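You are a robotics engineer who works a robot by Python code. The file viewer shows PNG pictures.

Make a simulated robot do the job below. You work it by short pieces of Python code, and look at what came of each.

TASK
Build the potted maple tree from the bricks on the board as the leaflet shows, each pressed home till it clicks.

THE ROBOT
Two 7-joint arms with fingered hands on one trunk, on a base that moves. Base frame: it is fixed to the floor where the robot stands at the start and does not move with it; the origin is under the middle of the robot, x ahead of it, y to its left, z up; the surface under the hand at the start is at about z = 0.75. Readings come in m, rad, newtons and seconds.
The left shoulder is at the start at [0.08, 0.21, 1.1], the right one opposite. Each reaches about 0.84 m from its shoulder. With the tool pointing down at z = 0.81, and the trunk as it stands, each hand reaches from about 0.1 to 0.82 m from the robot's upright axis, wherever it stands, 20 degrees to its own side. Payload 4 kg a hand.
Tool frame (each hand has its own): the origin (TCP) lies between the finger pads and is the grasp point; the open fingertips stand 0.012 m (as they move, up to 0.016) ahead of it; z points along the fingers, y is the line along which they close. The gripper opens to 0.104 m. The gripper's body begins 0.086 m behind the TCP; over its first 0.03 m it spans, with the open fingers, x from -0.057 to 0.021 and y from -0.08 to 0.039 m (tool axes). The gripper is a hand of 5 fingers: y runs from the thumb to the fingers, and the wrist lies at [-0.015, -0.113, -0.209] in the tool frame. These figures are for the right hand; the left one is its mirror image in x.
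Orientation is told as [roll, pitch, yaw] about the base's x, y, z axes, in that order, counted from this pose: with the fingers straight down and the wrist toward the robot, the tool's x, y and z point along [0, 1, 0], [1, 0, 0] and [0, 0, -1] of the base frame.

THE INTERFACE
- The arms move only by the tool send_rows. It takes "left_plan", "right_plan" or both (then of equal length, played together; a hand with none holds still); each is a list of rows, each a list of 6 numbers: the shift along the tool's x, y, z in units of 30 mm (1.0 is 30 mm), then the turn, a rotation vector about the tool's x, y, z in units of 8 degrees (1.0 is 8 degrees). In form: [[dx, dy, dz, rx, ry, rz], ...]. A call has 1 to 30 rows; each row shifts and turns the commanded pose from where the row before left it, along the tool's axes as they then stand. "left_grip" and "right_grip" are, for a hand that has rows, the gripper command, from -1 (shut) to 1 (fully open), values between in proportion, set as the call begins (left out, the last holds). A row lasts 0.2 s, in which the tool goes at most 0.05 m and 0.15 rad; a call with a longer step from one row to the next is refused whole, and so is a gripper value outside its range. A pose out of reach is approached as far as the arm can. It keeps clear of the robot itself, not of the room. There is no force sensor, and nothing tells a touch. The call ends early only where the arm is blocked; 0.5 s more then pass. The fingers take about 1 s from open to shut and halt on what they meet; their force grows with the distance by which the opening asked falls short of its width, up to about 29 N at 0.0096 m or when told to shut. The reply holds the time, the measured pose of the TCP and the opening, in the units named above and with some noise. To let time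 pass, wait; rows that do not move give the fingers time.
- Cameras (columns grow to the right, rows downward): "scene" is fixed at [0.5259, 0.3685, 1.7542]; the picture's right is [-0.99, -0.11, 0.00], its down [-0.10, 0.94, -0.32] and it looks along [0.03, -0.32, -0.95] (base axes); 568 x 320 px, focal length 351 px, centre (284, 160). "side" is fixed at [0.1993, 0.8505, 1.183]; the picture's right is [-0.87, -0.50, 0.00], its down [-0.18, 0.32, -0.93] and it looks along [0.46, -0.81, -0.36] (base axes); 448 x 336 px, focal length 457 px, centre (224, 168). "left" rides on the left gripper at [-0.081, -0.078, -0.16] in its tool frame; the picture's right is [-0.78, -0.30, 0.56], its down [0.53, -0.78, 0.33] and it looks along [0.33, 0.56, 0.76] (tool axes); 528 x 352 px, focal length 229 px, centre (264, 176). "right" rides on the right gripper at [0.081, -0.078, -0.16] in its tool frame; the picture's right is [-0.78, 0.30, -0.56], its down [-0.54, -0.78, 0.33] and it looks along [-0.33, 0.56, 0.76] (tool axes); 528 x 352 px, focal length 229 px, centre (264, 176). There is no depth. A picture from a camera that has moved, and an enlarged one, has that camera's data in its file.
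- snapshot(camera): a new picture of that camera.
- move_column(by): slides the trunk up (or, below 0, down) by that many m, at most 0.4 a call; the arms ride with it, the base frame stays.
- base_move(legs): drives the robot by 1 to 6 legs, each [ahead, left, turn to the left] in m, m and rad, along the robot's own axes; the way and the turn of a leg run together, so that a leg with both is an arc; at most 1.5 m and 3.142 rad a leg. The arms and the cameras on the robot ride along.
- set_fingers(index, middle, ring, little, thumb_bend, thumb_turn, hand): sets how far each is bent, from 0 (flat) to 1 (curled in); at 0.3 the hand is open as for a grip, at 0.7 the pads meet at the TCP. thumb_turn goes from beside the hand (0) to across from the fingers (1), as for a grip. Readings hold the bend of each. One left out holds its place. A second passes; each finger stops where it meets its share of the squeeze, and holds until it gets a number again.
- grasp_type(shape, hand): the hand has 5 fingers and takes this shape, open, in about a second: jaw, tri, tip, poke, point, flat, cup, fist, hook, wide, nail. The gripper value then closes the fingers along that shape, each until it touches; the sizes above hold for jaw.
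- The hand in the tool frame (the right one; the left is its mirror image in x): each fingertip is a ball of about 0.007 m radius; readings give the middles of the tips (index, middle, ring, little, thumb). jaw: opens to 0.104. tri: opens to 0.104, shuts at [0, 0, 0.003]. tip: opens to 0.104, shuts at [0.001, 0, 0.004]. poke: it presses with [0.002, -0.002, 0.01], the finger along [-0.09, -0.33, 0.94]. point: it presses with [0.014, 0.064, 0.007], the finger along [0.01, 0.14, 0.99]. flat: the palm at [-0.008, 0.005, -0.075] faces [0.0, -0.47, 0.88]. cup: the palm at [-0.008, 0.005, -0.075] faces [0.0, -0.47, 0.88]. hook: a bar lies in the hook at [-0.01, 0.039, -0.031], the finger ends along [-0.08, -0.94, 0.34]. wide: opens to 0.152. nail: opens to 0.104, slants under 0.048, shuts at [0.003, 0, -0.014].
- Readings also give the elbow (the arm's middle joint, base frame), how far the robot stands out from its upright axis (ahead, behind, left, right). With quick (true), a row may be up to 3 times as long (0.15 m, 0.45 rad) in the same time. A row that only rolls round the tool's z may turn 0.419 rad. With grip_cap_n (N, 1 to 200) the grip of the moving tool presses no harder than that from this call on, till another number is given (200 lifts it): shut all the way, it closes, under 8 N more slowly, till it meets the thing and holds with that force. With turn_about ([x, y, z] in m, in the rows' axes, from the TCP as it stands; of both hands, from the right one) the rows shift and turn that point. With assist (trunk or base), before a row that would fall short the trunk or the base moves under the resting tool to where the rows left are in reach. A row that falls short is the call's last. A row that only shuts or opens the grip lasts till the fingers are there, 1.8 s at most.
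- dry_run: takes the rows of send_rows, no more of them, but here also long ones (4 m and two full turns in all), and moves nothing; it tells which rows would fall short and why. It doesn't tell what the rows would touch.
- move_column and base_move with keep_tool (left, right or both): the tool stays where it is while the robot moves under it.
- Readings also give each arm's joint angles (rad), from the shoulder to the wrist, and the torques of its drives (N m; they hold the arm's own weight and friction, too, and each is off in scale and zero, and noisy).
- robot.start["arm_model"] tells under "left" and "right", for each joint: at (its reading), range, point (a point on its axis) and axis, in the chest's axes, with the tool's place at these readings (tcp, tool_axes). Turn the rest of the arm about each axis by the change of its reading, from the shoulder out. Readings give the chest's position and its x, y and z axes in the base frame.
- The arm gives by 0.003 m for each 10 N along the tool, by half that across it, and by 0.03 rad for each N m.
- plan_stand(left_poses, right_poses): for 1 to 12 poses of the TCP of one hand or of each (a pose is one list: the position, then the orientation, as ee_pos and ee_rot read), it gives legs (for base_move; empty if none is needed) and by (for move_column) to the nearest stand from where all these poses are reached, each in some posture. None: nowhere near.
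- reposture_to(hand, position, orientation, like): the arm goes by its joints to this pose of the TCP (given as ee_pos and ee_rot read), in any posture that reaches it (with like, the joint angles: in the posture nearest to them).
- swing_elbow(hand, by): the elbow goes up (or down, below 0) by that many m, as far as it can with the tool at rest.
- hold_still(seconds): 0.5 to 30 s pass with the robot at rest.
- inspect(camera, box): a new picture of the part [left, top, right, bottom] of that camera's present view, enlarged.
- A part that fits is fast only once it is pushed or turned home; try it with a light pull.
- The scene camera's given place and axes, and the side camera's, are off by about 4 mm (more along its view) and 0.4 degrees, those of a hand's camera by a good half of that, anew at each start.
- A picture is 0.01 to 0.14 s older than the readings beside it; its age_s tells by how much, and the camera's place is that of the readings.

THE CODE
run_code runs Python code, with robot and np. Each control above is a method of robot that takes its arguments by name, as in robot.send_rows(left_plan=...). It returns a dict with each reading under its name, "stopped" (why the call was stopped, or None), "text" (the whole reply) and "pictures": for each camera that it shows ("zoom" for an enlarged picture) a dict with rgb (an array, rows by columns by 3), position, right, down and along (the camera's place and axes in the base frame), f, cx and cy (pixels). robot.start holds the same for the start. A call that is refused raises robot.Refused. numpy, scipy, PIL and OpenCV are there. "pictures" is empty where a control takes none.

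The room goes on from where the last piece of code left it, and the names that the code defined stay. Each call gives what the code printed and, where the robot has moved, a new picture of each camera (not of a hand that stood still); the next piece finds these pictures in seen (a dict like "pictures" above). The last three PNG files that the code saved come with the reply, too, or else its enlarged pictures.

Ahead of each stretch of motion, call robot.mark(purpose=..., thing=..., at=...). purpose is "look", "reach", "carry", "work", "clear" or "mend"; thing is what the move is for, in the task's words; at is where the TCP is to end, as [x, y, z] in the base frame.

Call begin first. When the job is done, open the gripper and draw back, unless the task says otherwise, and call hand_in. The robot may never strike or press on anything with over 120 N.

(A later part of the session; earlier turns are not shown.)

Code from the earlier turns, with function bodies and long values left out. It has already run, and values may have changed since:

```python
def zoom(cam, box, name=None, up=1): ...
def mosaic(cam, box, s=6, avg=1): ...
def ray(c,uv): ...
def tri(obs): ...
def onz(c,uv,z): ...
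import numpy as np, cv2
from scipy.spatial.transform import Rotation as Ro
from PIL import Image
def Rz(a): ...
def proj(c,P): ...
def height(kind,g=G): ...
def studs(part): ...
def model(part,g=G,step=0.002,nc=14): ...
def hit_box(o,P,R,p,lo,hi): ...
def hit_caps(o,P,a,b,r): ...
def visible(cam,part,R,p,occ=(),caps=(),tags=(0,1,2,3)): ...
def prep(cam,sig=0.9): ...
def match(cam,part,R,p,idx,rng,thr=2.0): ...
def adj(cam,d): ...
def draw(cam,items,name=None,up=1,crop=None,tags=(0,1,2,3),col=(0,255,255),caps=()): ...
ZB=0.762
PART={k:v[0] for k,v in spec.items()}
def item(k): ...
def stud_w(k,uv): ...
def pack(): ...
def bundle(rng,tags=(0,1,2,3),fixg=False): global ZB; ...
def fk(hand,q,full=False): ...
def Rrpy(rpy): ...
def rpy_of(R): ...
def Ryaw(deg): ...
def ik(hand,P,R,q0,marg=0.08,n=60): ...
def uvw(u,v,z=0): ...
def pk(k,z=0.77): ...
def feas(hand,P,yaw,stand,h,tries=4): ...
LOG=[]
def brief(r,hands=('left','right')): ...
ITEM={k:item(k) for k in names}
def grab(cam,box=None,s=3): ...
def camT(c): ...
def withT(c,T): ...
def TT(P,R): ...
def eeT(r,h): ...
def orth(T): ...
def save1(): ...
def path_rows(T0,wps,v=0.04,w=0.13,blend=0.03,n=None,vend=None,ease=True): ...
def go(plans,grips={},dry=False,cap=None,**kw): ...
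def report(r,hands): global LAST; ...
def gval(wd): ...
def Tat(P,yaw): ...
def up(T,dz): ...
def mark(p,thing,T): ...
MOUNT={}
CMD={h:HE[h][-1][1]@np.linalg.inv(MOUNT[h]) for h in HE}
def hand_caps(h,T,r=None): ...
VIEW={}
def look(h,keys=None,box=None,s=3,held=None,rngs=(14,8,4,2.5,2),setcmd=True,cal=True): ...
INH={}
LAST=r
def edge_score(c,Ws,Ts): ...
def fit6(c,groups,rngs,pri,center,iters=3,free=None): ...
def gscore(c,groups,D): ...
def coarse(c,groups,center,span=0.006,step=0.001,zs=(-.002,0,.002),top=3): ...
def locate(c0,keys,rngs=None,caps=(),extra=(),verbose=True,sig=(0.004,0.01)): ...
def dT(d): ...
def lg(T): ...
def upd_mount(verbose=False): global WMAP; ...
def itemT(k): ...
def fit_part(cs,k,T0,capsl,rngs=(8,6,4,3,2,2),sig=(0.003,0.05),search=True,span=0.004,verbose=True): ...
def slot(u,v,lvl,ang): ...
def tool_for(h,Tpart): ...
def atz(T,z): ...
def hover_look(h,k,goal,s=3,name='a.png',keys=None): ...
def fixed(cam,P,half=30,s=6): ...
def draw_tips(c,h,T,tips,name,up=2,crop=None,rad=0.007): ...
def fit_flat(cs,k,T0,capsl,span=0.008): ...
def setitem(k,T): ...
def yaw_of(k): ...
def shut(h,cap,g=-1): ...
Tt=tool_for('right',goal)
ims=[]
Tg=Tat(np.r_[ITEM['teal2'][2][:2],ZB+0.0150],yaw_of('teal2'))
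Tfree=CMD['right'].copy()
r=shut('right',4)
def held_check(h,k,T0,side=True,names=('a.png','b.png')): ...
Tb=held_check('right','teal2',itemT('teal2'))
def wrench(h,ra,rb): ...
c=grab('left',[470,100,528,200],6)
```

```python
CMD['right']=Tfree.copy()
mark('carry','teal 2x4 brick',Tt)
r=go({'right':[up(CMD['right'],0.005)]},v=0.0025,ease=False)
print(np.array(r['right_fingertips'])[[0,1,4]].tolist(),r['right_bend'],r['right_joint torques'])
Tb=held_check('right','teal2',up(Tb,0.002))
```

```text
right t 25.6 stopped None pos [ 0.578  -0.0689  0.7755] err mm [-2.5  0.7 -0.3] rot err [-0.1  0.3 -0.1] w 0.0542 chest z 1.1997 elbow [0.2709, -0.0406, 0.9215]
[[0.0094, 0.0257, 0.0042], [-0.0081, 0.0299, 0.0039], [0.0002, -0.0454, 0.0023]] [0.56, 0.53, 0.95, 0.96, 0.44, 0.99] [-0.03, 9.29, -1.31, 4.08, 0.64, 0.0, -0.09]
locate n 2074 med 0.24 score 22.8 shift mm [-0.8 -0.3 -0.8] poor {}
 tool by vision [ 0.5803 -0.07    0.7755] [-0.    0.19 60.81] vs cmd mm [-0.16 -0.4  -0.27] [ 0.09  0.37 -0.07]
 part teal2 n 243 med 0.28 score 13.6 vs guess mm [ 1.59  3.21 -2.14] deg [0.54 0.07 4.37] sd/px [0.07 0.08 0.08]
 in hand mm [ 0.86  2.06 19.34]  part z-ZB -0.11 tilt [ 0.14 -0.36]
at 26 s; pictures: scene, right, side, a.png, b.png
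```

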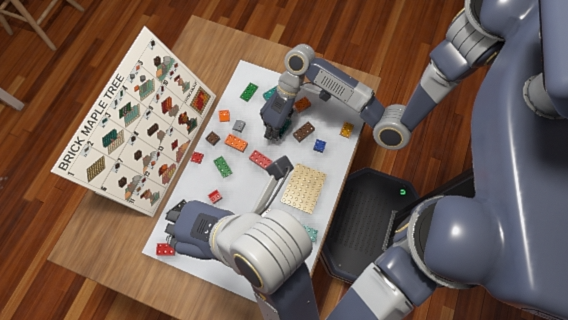

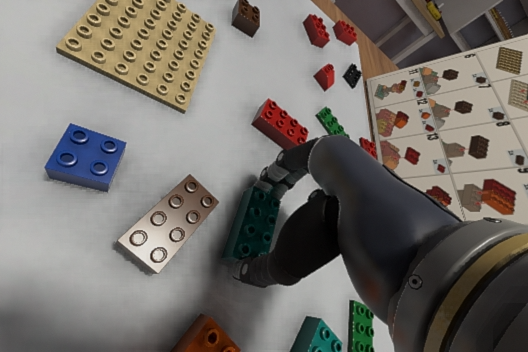

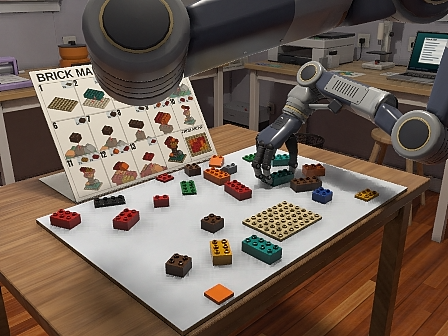

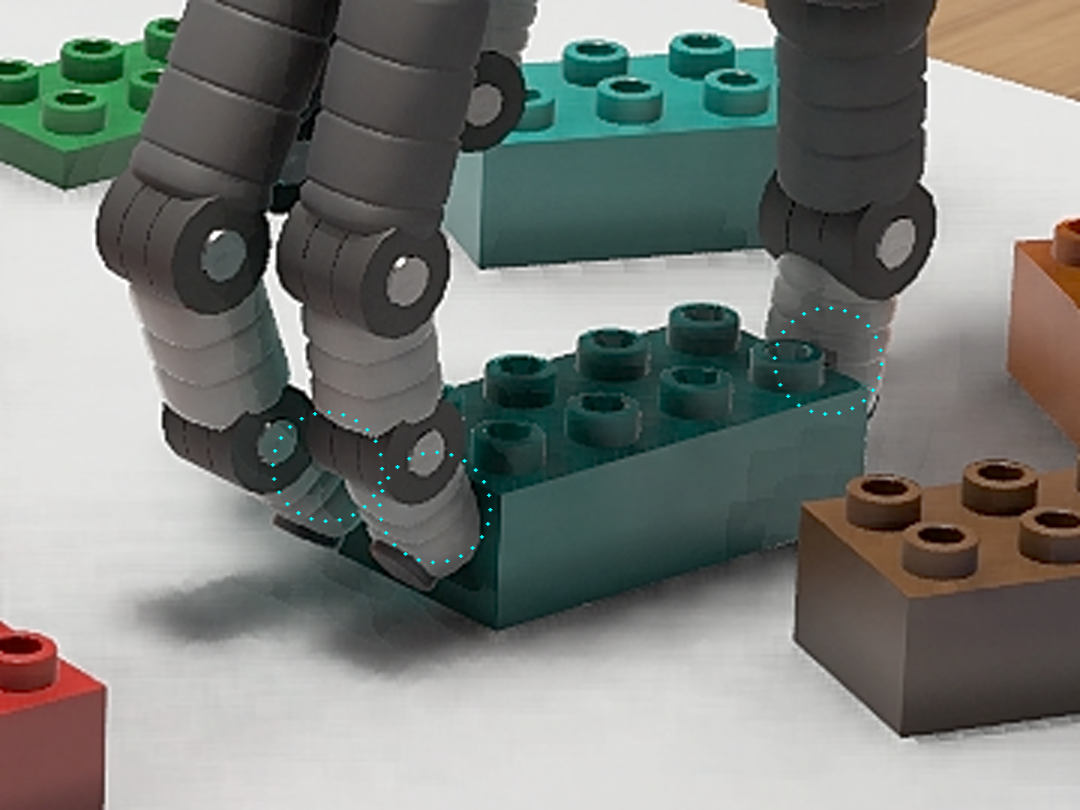

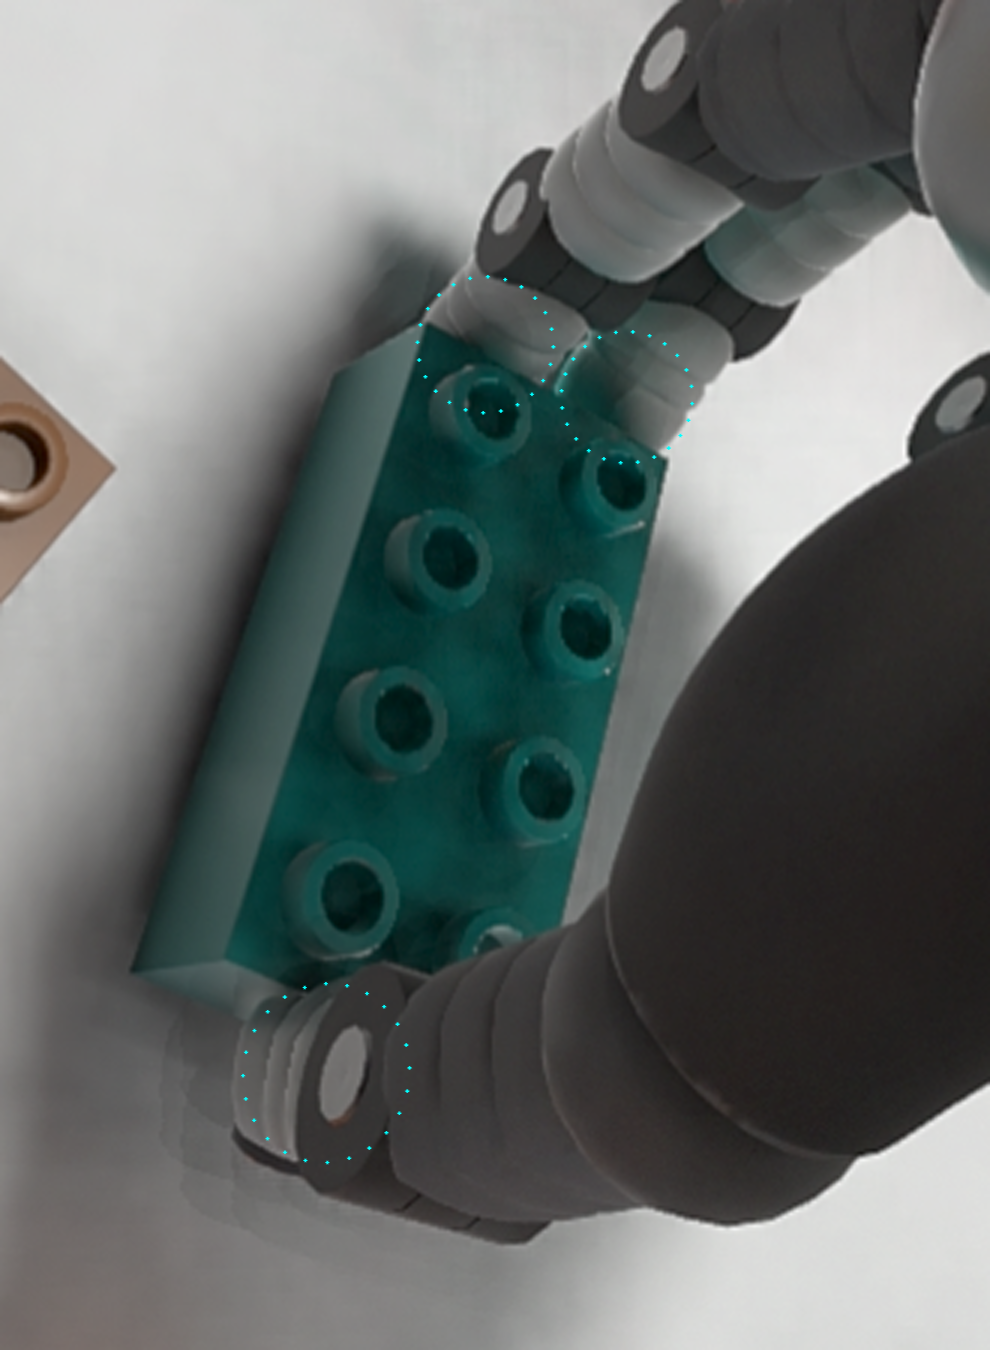

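```python
cf=VIEW['right'];Tt_=camT(cf)@np.linalg.inv(MOUNT['right']);caps=hand_caps('right',Tt_);cs=fixed('side',Tt_[:3,3],25)
T0=itemT('teal2').copy();T0[:3,3]+=-0.007*Tt_[:3,1]+[0,0,0.001];T0[:3,:3]=Rz(np.radians(-6))@T0[:3,:3]
Tb=fit_part([cf,cs],'teal2',T0,[caps,caps])
print((np.linalg.inv(Tt_)@Tb),Tb[2,3]-ZB,np.degrees(Tb[:2,2]))
draw(cs,[(PART['teal2'],Tb[:3,:3],Tb[:3,3])],'a.png',up=3,caps=caps)
tips=np.array(r['right_fingertips'])[[0,1,4]]@Tt_[:3,:3].T+Tt_[:3,3]
print('tips in brick frame mm',((tips-Tb[:3,3])@Tb[:3,:3]*1000).round(1))
```

```text
part teal2 n 253 med 0.51 score 14.0 vs guess mm [-0.98 -1.9  -0.8 ] deg [-1.85  1.32  5.58] sd/px [0.07 0.08 0.07]
[[-0.0026  1.     -0.0026  0.0006]
 [ 0.9993  0.0027  0.0363 -0.009 ]
 [ 0.0363 -0.0025 -0.9993  0.019 ]
 [ 0.      0.      0.      1.    ]] 0.00022443154911044871 [1.2326 1.9081]
tips in brick frame mm [[ 34.1   8.9  16.1]
 [ 38.3  -8.6  16.6]
 [-37.   -0.5  15.4]]
at 26 s; pictures: a.png
```

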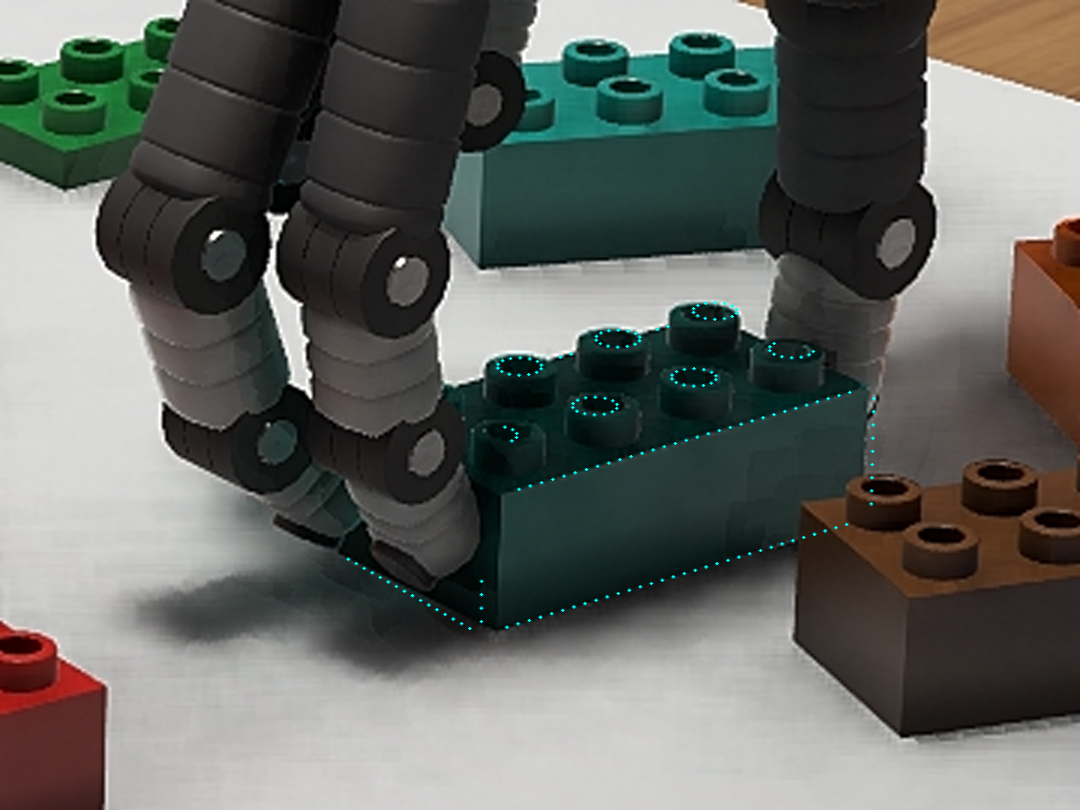

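```python
def fit_part(cs,k,T0,capsl,rngs=(6,4,3,2,2),sig=(0.003,0.05),search=True,span=0.004,yaws=(-6,-3,0,3,6),verbose=True,flat=False):
    if not isinstance(cs,list):cs=[cs];capsl=[capsl]
    part=PART[k];occ=[ITEM[j] for j in ITEM if j!=k and np.linalg.norm(ITEM[j][2]-T0[:3,3])<0.2]
    def groups(T):return [[(part,T[:3,:3],T[:3,3],visible(c,part,T[:3,:3],T[:3,3],occ,cp))] for c,cp in zip(cs,capsl)]
    pri=1/np.r_[[sig[0]]*3,[sig[1]]*3]
    if flat:pri=1/np.array([0.01,0.01,1e-7,1e-7,1e-7,0.2])
    G0=groups(T0);cen=T0[:3,3]+[0,0,height(part[2])];starts=[np.eye(4)]
    if search:
        cb=[]
        for c,g in zip(cs,G0):
            if len(g[0][3])<10:continue
            b=dict(c);b['_g']=cv2.GaussianBlur(c['_g'],(0,0),1.5)*1.6;i=g[0][3]
            cb.append((b,model(part)[0][i]@T0[:3,:3].T+T0[:3,3]-cen,model(part)[1][i]@T0[:3,:3].T))
        gs=np.arange(-span,span+1e-9,0.001);sc=[]
        for a in yaws:
            Ry=Rz(np.radians(a));cc=[(b,W@Ry.T+cen,Tn@Ry.T) for b,W,Tn in cb]
            for z in ((0,) if flat else (-.003,-.0015,0,.0015,.003)):
                for x in gs:
                    for y in gs:sc.append((sum(edge_score(b,W+[x,y,z],Tn) for b,W,Tn in cc),x,y,z,a))
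        sc.sort(reverse=True);got=[]
        for s in sc:
            v=np.array([s[1],s[2],s[3],s[4]*0.0006])
            if all(np.linalg.norm(v-o)>0.0019 for o in got):
                got.append(v);Ry=Rz(np.radians(s[4]));starts.append(TT(cen+v[:3]-Ry@cen,Ry))
            if len(got)>=5:break
    best=None
    for S in starts:
        T=S@T0;D,r,_=fit6(cs,[[(pt,T[:3,:3],T[:3,3],i) for pt,R,p,i in g] for g in G0],rngs,pri,cen)
        D=D@S;s=np.mean([gscore(c,g,D) for c,g in zip(cs,G0) if len(g[0][3])>=10])
        if best is None or s>best[0]:best=(s,D)
    T=best[1]@T0
    D,r,sd=fit6(cs,groups(T),(3,2,2),pri,cen);T=D@T
    if verbose:print(' part',k,'n',len(r),'med',np.median(np.abs(r)).round(2),'score',round(float(best[0]),1),'vs guess mm',((T[:3,3]-T0[:3,3])*1000).round(2),'deg',np.degrees(Ro.from_matrix(T[:3,:3]@T0[:3,:3].T).as_rotvec()).round(2),'sd/px',(sd[:3]*1000).round(2))
    return T
T0=itemT('teal2').copy();T0[:3,3]+=-0.008*Tt_[:3,1]+[0,0,0.001]
Tb=fit_part([cf,cs],'teal2',T0,[caps,caps])
print((np.linalg.inv(Tt_)@Tb),Tb[2,3]-ZB,np.degrees(Tb[:2,2]))
draw(cs,[(PART['teal2'],Tb[:3,:3],Tb[:3,3])],'a.png',up=3,caps=caps)
print('tips in brick frame mm',((tips-Tb[:3,3])@Tb[:3,:3]*1000).round(1))
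```

```text
part teal2 n 310 med 0.2 score 21.3 vs guess mm [ 0.08 -1.2  -1.04] deg [-0.25  0.09  3.67] sd/px [0.04 0.04 0.05]
[[ 0.0687  0.9976  0.001   0.    ]
 [ 0.9976 -0.0687  0.0013 -0.0089]
 [ 0.0013  0.0009 -1.      0.0193]
 [ 0.      0.      0.      1.    ]] -1.0017144289720115e-05 [0.0768 0.2558]
tips in brick frame mm [[ 35.1   7.   15.1]
 [ 38.1 -10.8  15.4]
 [-36.5   2.7  16.9]]
at 26 s; pictures: a.png
```

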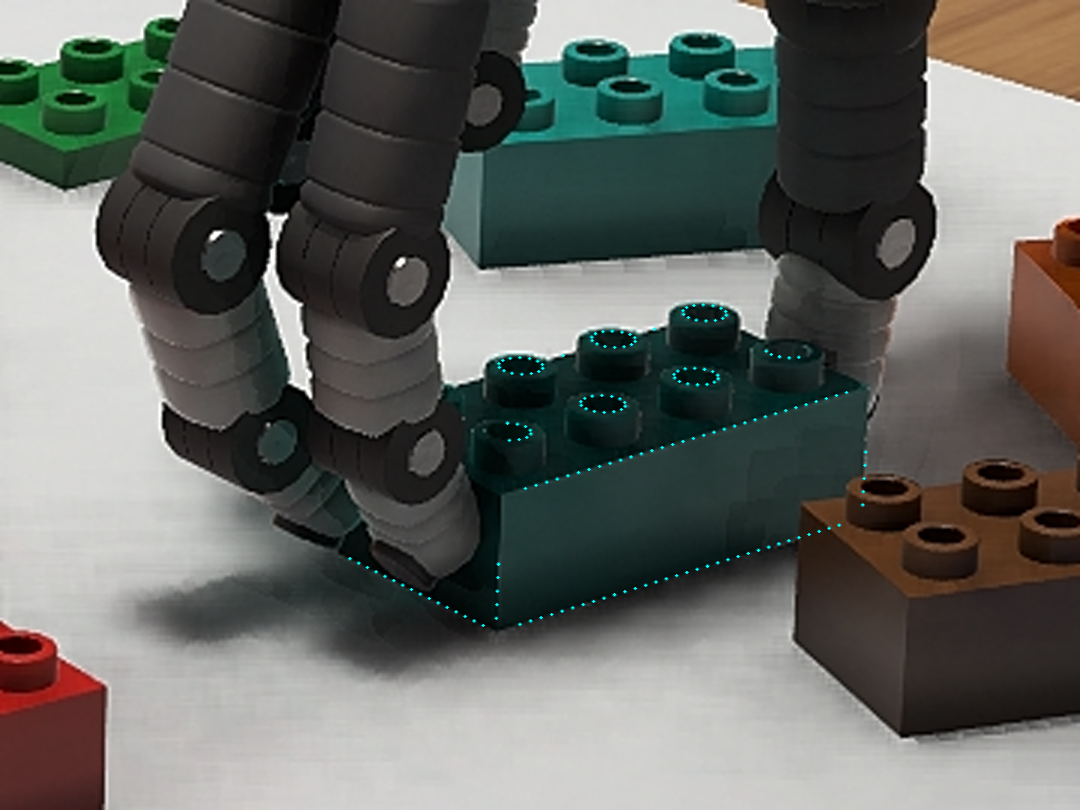

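```python
setitem('teal2',Tb)
r=go({'right':[up(CMD['right'],0.003)]},v=0.0015,ease=False)
print(np.array(r['right_fingertips'])[[0,1,4]].tolist(),r['right_bend'],r['right_joint torques'])
Tb=held_check('right','teal2',up(Tb,0.0015))
Tt_=camT(VIEW['right'])@np.linalg.inv(MOUNT['right']);tips=np.array(r['right_fingertips'])[[0,1,4]]@Tt_[:3,:3].T+Tt_[:3,3]
print('tips in brick frame mm',((tips-Tb[:3,3])@Tb[:3,:3]*1000).round(1))
```

```text
right t 26.5 stopped None pos [ 0.5795 -0.0684  0.7808] err mm [-1.   1.2  2. ] rot err [0.1 0.3 0.2] w 0.0516 chest z 1.1998 elbow [0.2737, -0.0381, 0.9251]
[[0.0094, 0.0257, 0.0042], [-0.0086, 0.0294, 0.0046], [-0.0014, -0.0434, 0.0021]] [0.55, 0.54, 0.99, 1.0, 0.47, 1.0] [0.03, 9.24, -0.7, 4.44, 0.22, 0.01, -0.11]
locate n 2130 med 0.25 score 22.9 shift mm [-0.2 -0.3  0.3] poor {}
 tool by vision [ 0.5806 -0.069   0.7793] [-0.02  0.13 60.94] vs cmd mm [0.08 0.63 0.5 ] [0.13 0.33 0.06]
 part teal2 n 313 med 0.16 score 20.9 vs guess mm [ 0.9   1.75 -0.83] deg [-0.95  0.47  2.63] sd/px [0.04 0.05 0.05]
 in hand mm [-0.18 -7.93 22.36]  part z-ZB 0.66 tilt [0.52 1.22]
tips in brick frame mm [[ 34.1   5.7  18.9]
 [ 35.8 -12.6  18.5]
 [-35.8   2.8  19.5]]
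at 27 s; pictures: scene, right, side, a.png, b.png
```

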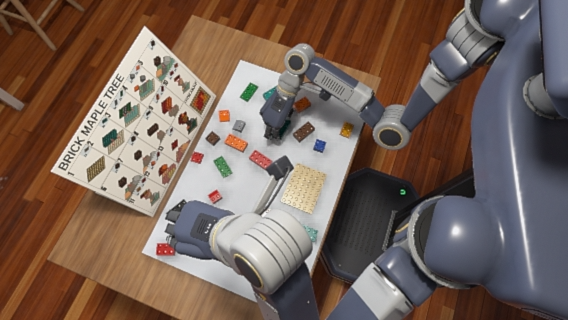

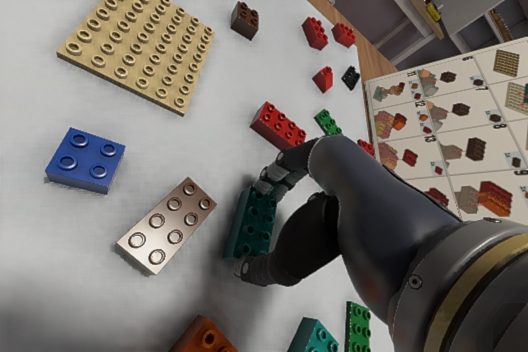

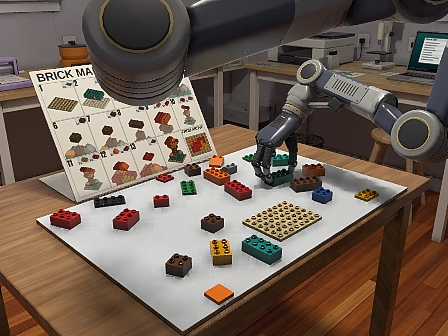

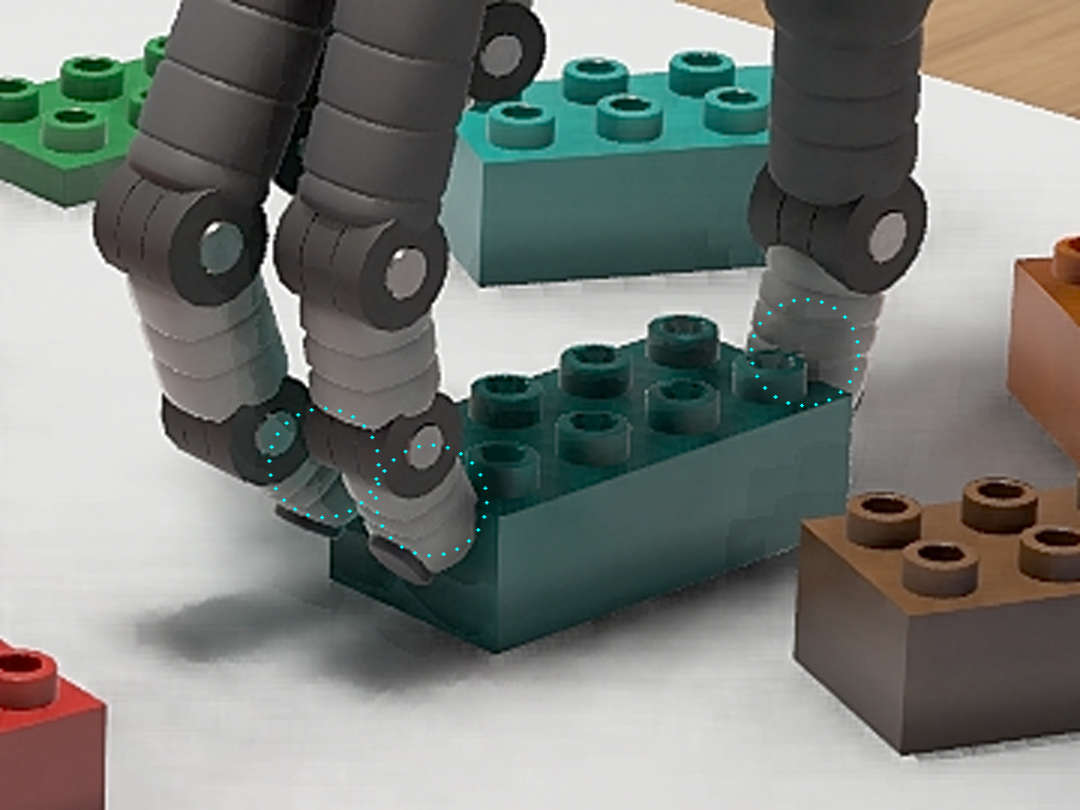

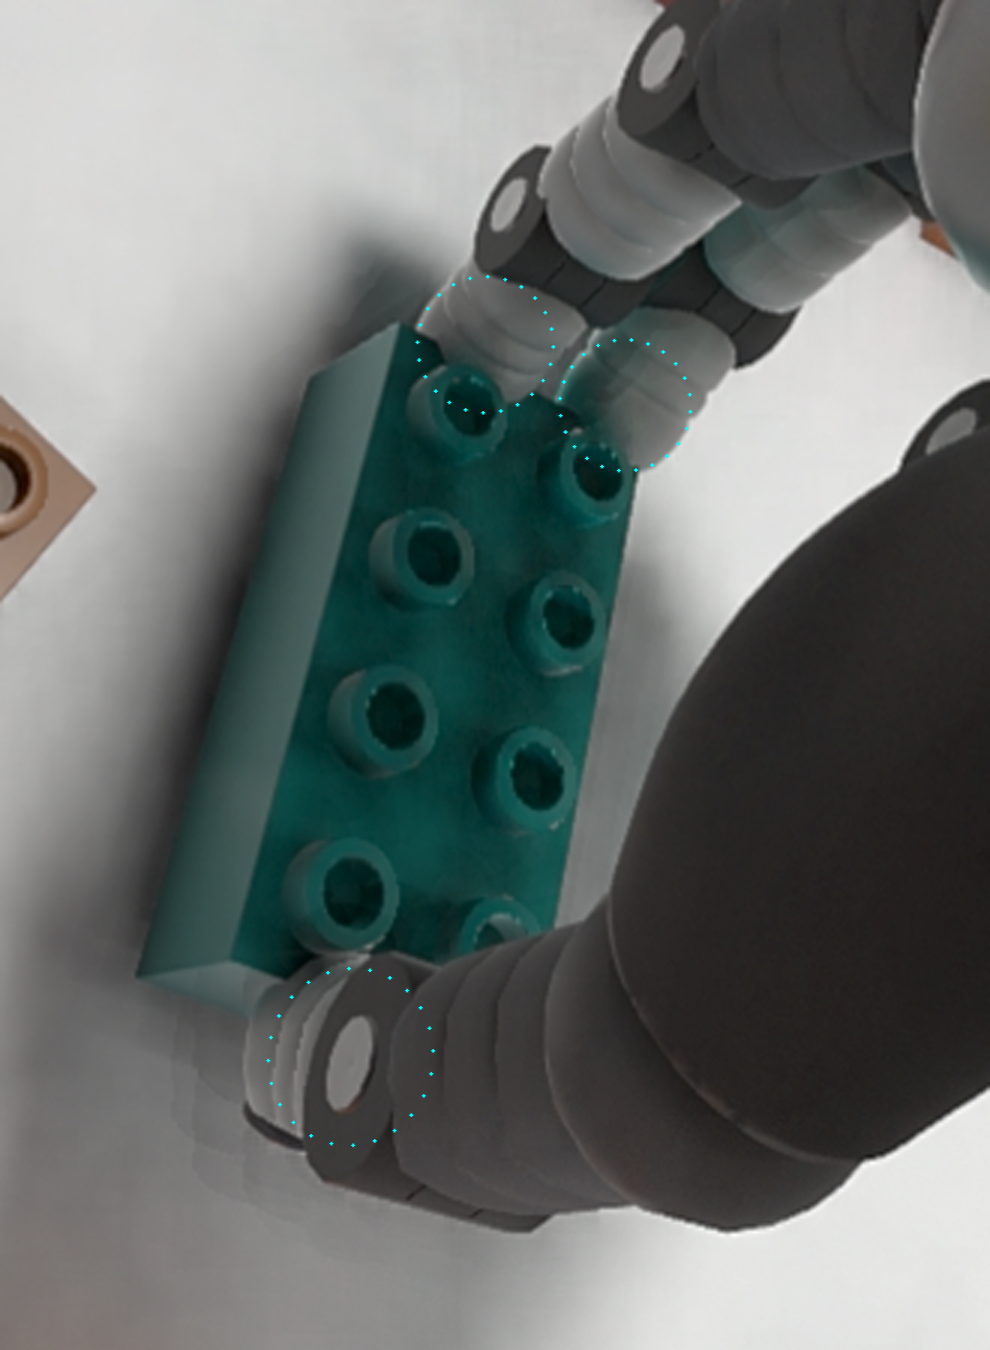

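```python
def flatT(T): return TT(np.r_[T[:2,3],ZB],Rz(np.arctan2(T[1,0],T[0,0])))
setitem('teal2',flatT(Tb))
def setw(h,wd,cap=None):
    a={h+'_plan':[[0]*6],h+'_grip':float(gval(wd))}
    if cap:a['grip_cap_n']=cap
    r=robot.send_rows(**a);LOG.append(r);report(r,[h]);print(np.array(r[h+'_fingertips'])[[0,1,4]].tolist(),r[h+'_bend'],r[h+'_joint torques']);return r
def tips_in(h,Tb):
    Tt_=camT(VIEW[h])@np.linalg.inv(MOUNT[h]);tips=np.array(LAST[h+'_fingertips'])[[0,1,4]]@Tt_[:3,:3].T+Tt_[:3,3]
    print(' tips in part frame mm',((tips-Tb[:3,3])@Tb[:3,:3]*1000).round(1).tolist())
Tg=Tat(np.r_[ITEM['teal2'][2][:2],ZB+0.0168],yaw_of('teal2'))
mark('mend','teal 2x4 brick',Tg)
r=setw('right',0.074,cap=15)
Tg[:3,3]+=0.005*Tg[:3,1]
r=go({'right':[Tg]},v=0.004,ease=False)
r=setw('right',0.064)
Tb=held_check('right','teal2',itemT('teal2'));tips_in('right',Tb)
```

```text
right t 27.6 stopped None pos [ 0.5784 -0.0673  0.7783] err mm [-2.1  2.3 -0.5] rot err [ 0.   0.4 -0. ] w 0.0745 chest z 1.1997 elbow [0.2737, -0.0381, 0.9251]
[[0.0083, 0.0434, 0.0037], [-0.0067, 0.0436, 0.0036], [-0.0002, -0.0445, 0.0027]] [0.42, 0.41, 0.95, 0.96, 0.41, 0.99] [-0.36, 10.14, -1.18, 4.5, 0.83, -0.01, -0.09]
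right t 28.3 stopped None pos [ 0.5777 -0.0697  0.7728] err mm [-1.1  1.7 -0.3] rot err [0.1 0.3 0.2] w 0.0748 chest z 1.1997 elbow [0.2836, -0.0431, 0.9247]
right t 29.3 stopped None pos [ 0.5775 -0.0694  0.7732] err mm [-1.3  2.   0.1] rot err [0.1 0.3 0.1] w 0.0638 chest z 1.1997 elbow [0.284, -0.0424, 0.9269]
[[0.009, 0.0381, 0.0039], [-0.0082, 0.0378, 0.0036], [0.0002, -0.0398, 0.0027]] [0.46, 0.46, 0.95, 0.96, 0.45, 0.99] [-0.22, 11.07, -1.03, 4.12, 0.81, -0.04, -0.06]
locate n 1770 med 0.24 score 22.8 shift mm [-0.7 -0.1 -1.5] poor {}
 tool by vision [ 0.5781 -0.0714  0.7729] [ 0.41  0.06 67.52] vs cmd mm [-0.7   0.04 -0.18] [0.1  0.4  0.14]
 part teal2 n 316 med 0.17 score 20.3 vs guess mm [1.9  4.17 0.02] deg [-0.22 -0.04 -0.82] sd/px [0.05 0.05 0.05]
 in hand mm [-0.93 -0.18 16.59]  part z-ZB 0.02 tilt [-0.03  0.22]
 tips in part frame mm [[38.1, 10.5, 12.9], [38.1, -6.8, 13.0], [-39.7, 0.3, 13.8]]
at 29 s; pictures: scene, right, side, a.png, b.png
```

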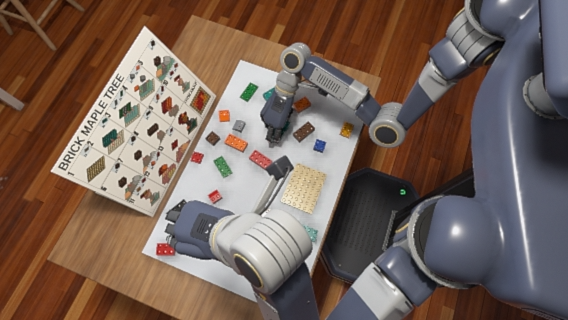

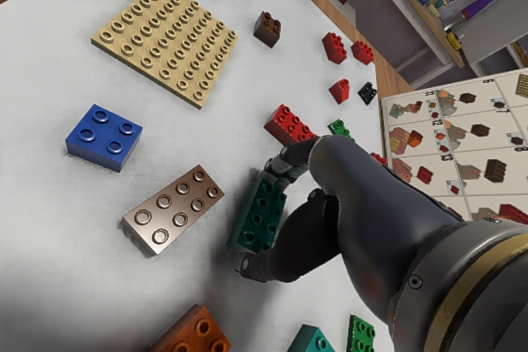

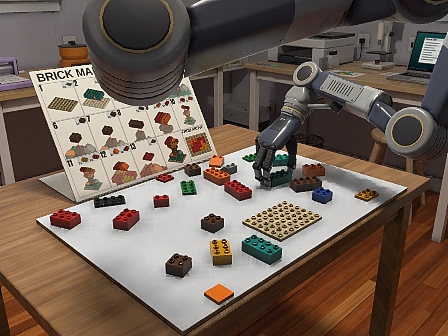

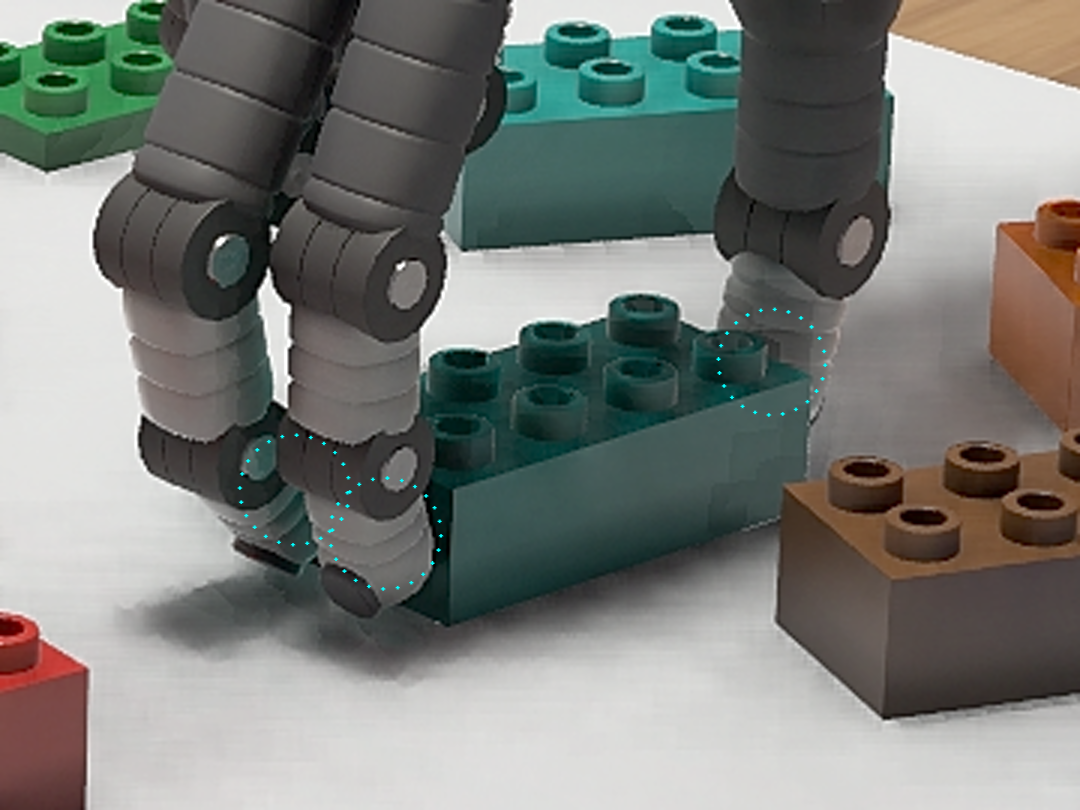

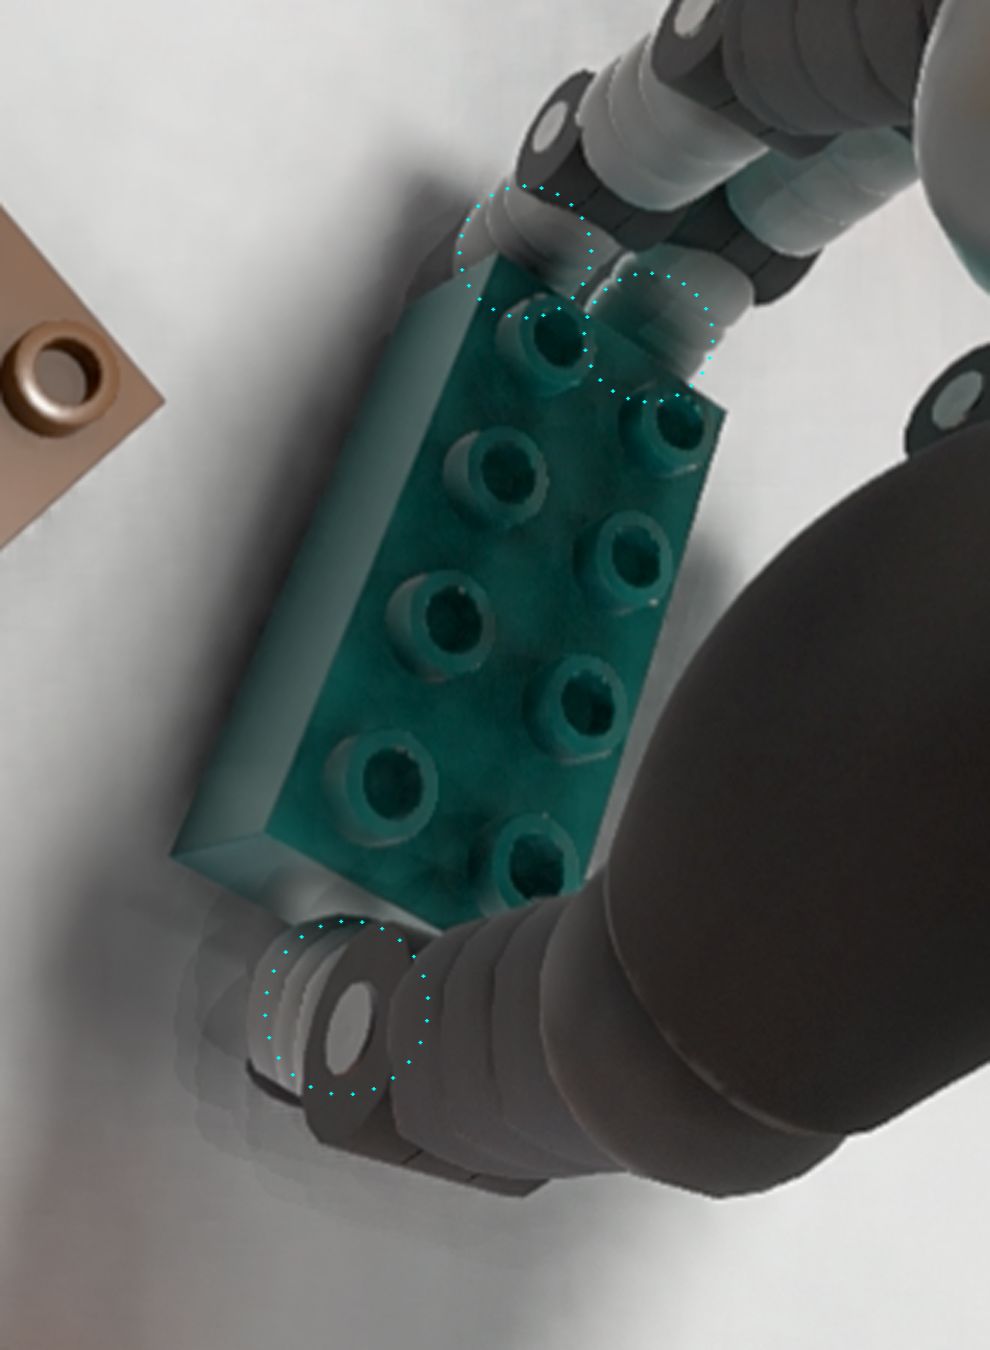

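```python
setitem('teal2',flatT(Tb))
r=setw('right',0.060)
Tb=held_check('right','teal2',itemT('teal2'));tips_in('right',Tb)
r=go({'right':[up(CMD['right'],0.004)]},v=0.004,ease=False)
print(np.array(r['right_fingertips'])[[0,1,4]].tolist(),r['right_bend'],r['right_joint torques'])
Tb=held_check('right','teal2',up(Tb,0.002));tips_in('right',Tb)
```

```text
right t 30.2 stopped None pos [ 0.5762 -0.069   0.7754] err mm [-2.6  2.4  2.3] rot err [0.2 0.3 0.2] w 0.056 chest z 1.1998 elbow [0.2892, -0.0413, 0.9261]
[[0.0076, 0.0369, 0.0039], [-0.0071, 0.0359, 0.004], [0.0001, -0.0344, 0.003]] [0.47, 0.48, 0.98, 0.99, 0.49, 1.0] [0.18, 9.37, -0.62, 3.9, 0.2, -0.13, -0.03]
locate n 1779 med 0.26 score 22.8 shift mm [ 0.3 -1.5  0.1] poor {}
 tool by vision [ 0.5787 -0.071   0.774 ] [ 0.37 -0.06 67.57] vs cmd mm [-0.08  0.48  0.89] [0.2  0.32 0.18]
 part teal2 n 285 med 0.19 score 20.4 vs guess mm [1.32 2.01 0.01] deg [-0.21 -0.05  0.6 ] sd/px [0.05 0.05 0.05]
 in hand mm [-0.97  1.5  17.68]  part z-ZB 0.01 tilt [-0.05  0.2 ]
 tips in part frame mm [[35.3, 8.7, 14.0], [34.4, -6.0, 13.8], [-36.0, 0.7, 14.5]]
right t 30.9 stopped None pos [ 0.5765 -0.0698  0.778 ] err mm [-2.3  1.6  0.9] rot err [0.1 0.3 0.1] w 0.058 chest z 1.1997 elbow [0.2847, -0.0422, 0.9247]
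[[0.0089, 0.0369, 0.0031], [-0.0096, 0.0374, 0.0041], [0.0003, -0.0371, 0.0031]] [0.47, 0.47, 0.97, 0.98, 0.49, 1.0] [0.25, 9.6, -1.04, 3.81, 0.38, -0.16, -0.08]
locate n 1841 med 0.25 score 22.7 shift mm [ 0.8 -0.  -0.1] poor {}
 tool by vision [ 0.578  -0.0709  0.7777] [ 0.41 -0.04 67.52] vs cmd mm [-0.71  0.53  0.63] [0.19 0.36 0.13]
 part teal2 n 309 med 0.19 score 20.2 vs guess mm [-0.61 -1.31 -1.99] deg [0.03 0.03 0.52] sd/px [0.04 0.05 0.05]
 in hand mm [-1.56  0.25 21.4 ]  part z-ZB 0.01 tilt [-0.03  0.17]
 tips in part frame mm [[36.6, 10.2, 18.5], [37.1, -8.3, 17.3], [-37.4, 1.8, 18.2]]
at 31 s; pictures: scene, right, side, a.png, b.png
```

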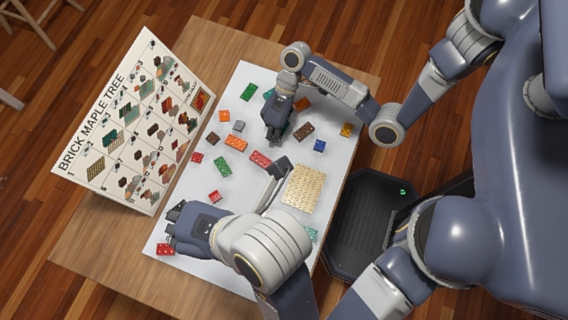

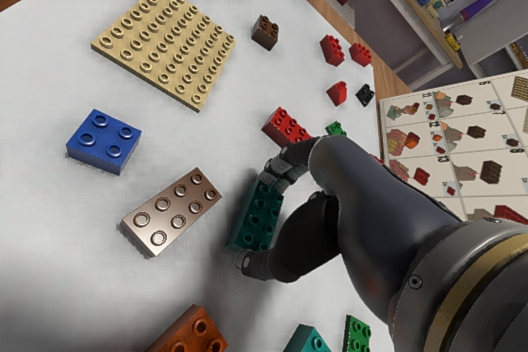

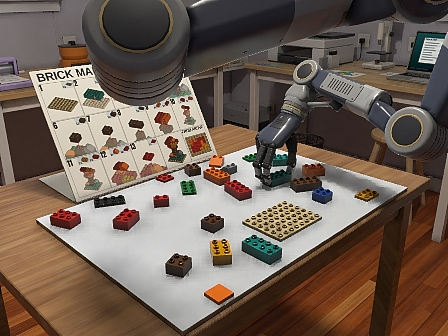

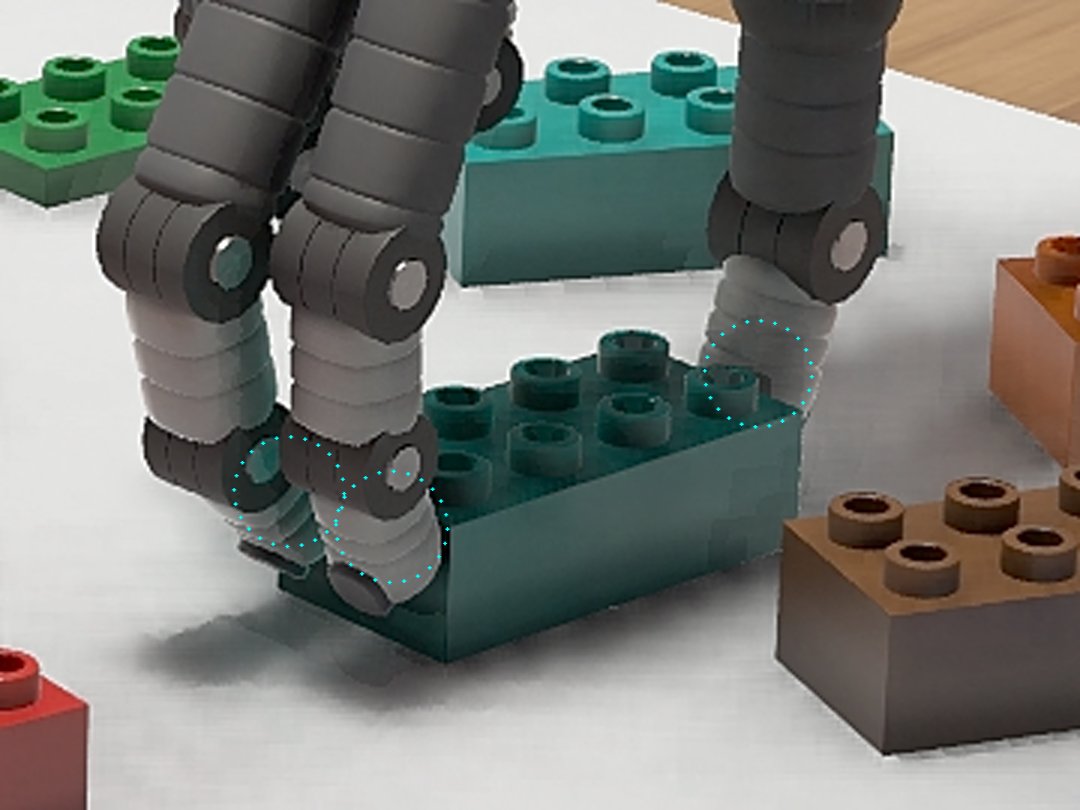

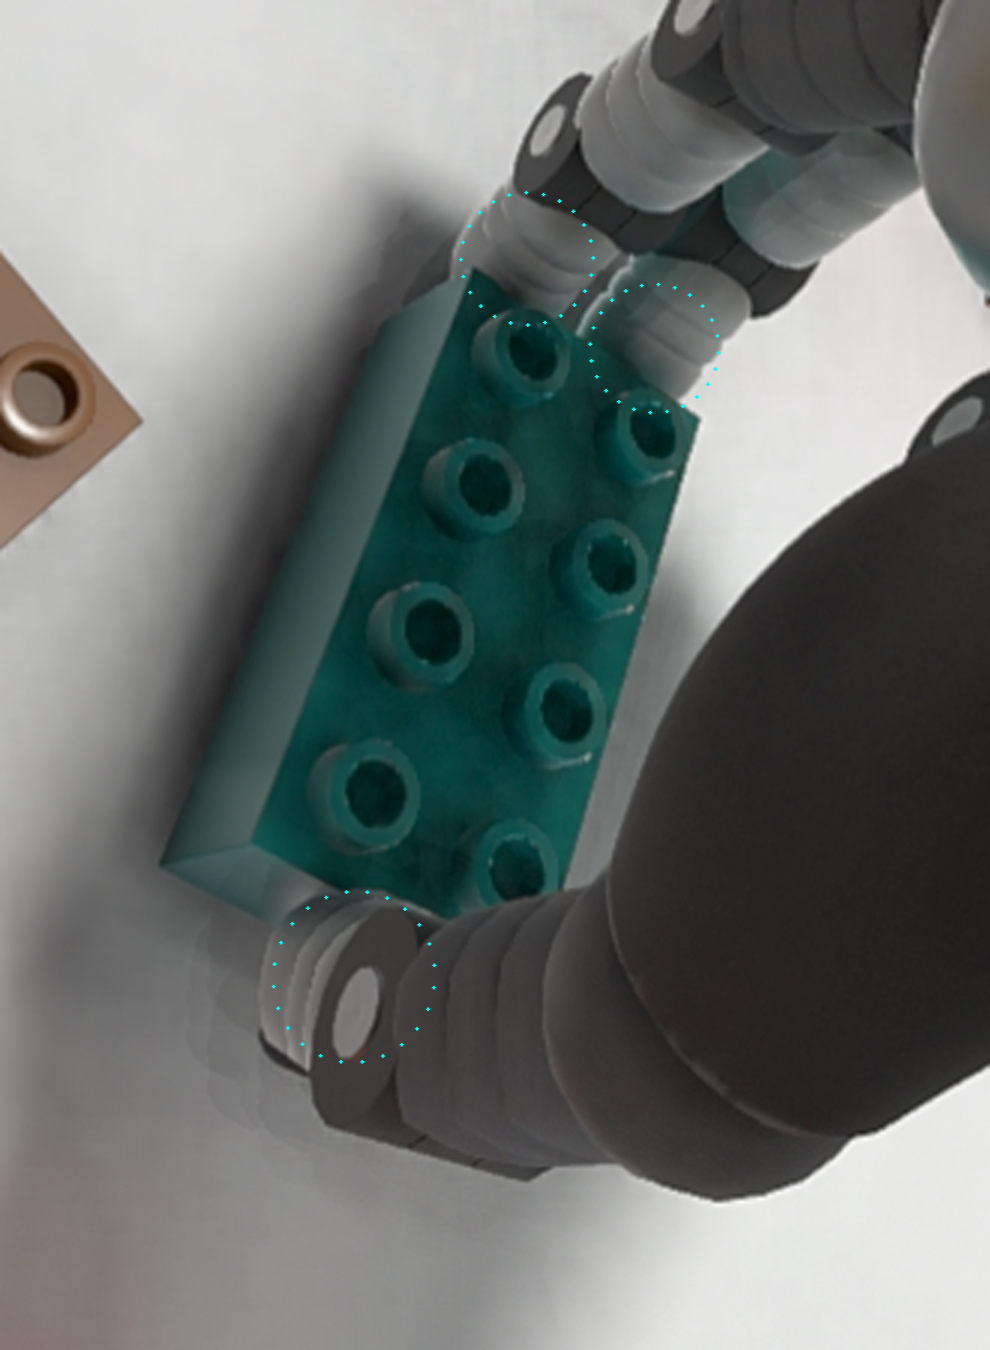

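```python
setitem('teal2',flatT(Tb))
Tg=Tat(np.r_[ITEM['teal2'][2][:2],ZB+0.0150],yaw_of('teal2'))
mark('mend','teal 2x4 brick',Tg)
r=go({'right':[Tg]},grips={'right':gval(0.070)},n=3,ease=False)
Tb=held_check('right','teal2',itemT('teal2'));tips_in('right',Tb);print(r['right_joint torques'])
r=shut('right',1.5);print(r['right_joint torques'])
Tb=held_check('right','teal2',Tb);tips_in('right',Tb)
```

```text
right t 32.0 stopped None pos [ 0.5776 -0.07    0.7725] err mm [-1.8  1.2  1.2] rot err [ 0.1  0.3 -0.2] w 0.0708 chest z 1.1997 elbow [0.2866, -0.042, 0.9296]
locate n 1748 med 0.25 score 22.7 shift mm [ 0.5 -1.1  1. ] poor {}
 tool by vision [ 0.5789 -0.0716  0.7716] [ 0.39  0.05 67.52] vs cmd mm [-0.56 -0.43  0.38] [ 0.1   0.38 -0.17]
 part teal2 n 363 med 0.19 score 20.4 vs guess mm [-0.06 -0.15  0.02] deg [-0.11 -0.03  0.01] sd/px [0.04 0.04 0.05]
 in hand mm [-0.46  0.46 15.35]  part z-ZB 0.02 tilt [-0.03  0.11]
 tips in part frame mm [[43.0, 7.9, 12.1], [40.8, -8.0, 10.9], [-43.3, 0.4, 11.6]]
[-0.84, 10.66, -1.49, 3.98, 0.85, -0.01, -0.05]
right t 33.1 stopped None pos [ 0.577  -0.0693  0.774 ] err mm [-2.4  1.9  2.7] rot err [ 0.2  0.1 -0.1] w 0.0561 chest z 1.1998 elbow [0.2866, -0.0434, 0.9273]
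[[0.0085, 0.0347, 0.0037], [-0.0088, 0.0331, 0.0038], [0.0001, -0.0381, 0.0033]] [0.49, 0.49, 0.95, 0.96, 0.47, 1.0]
[0.43, 8.31, -0.44, 3.38, -0.01, -0.23, -0.05]
locate n 1783 med 0.25 score 22.7 shift mm [-0.3 -0.9  0.8] poor {}
 tool by vision [ 0.5796 -0.0703  0.7735] [ 0.31 -0.15 67.54] vs cmd mm [0.15 0.87 2.25] [ 0.25  0.23 -0.15]
 part teal2 n 295 med 0.16 score 20.3 vs guess mm [-0.21 -0.49 -0.03] deg [0.01 0.05 0.03] sd/px [0.04 0.05 0.05]
 in hand mm [-0.28 -1.61 17.25]  part z-ZB -0.01 tilt [0.02 0.1 ]
 tips in part frame mm [[36.3, 8.6, 13.8], [34.6, -8.7, 13.6], [-36.5, 0.4, 13.8]]
at 33 s; pictures: scene, right, side, a.png, b.png
```

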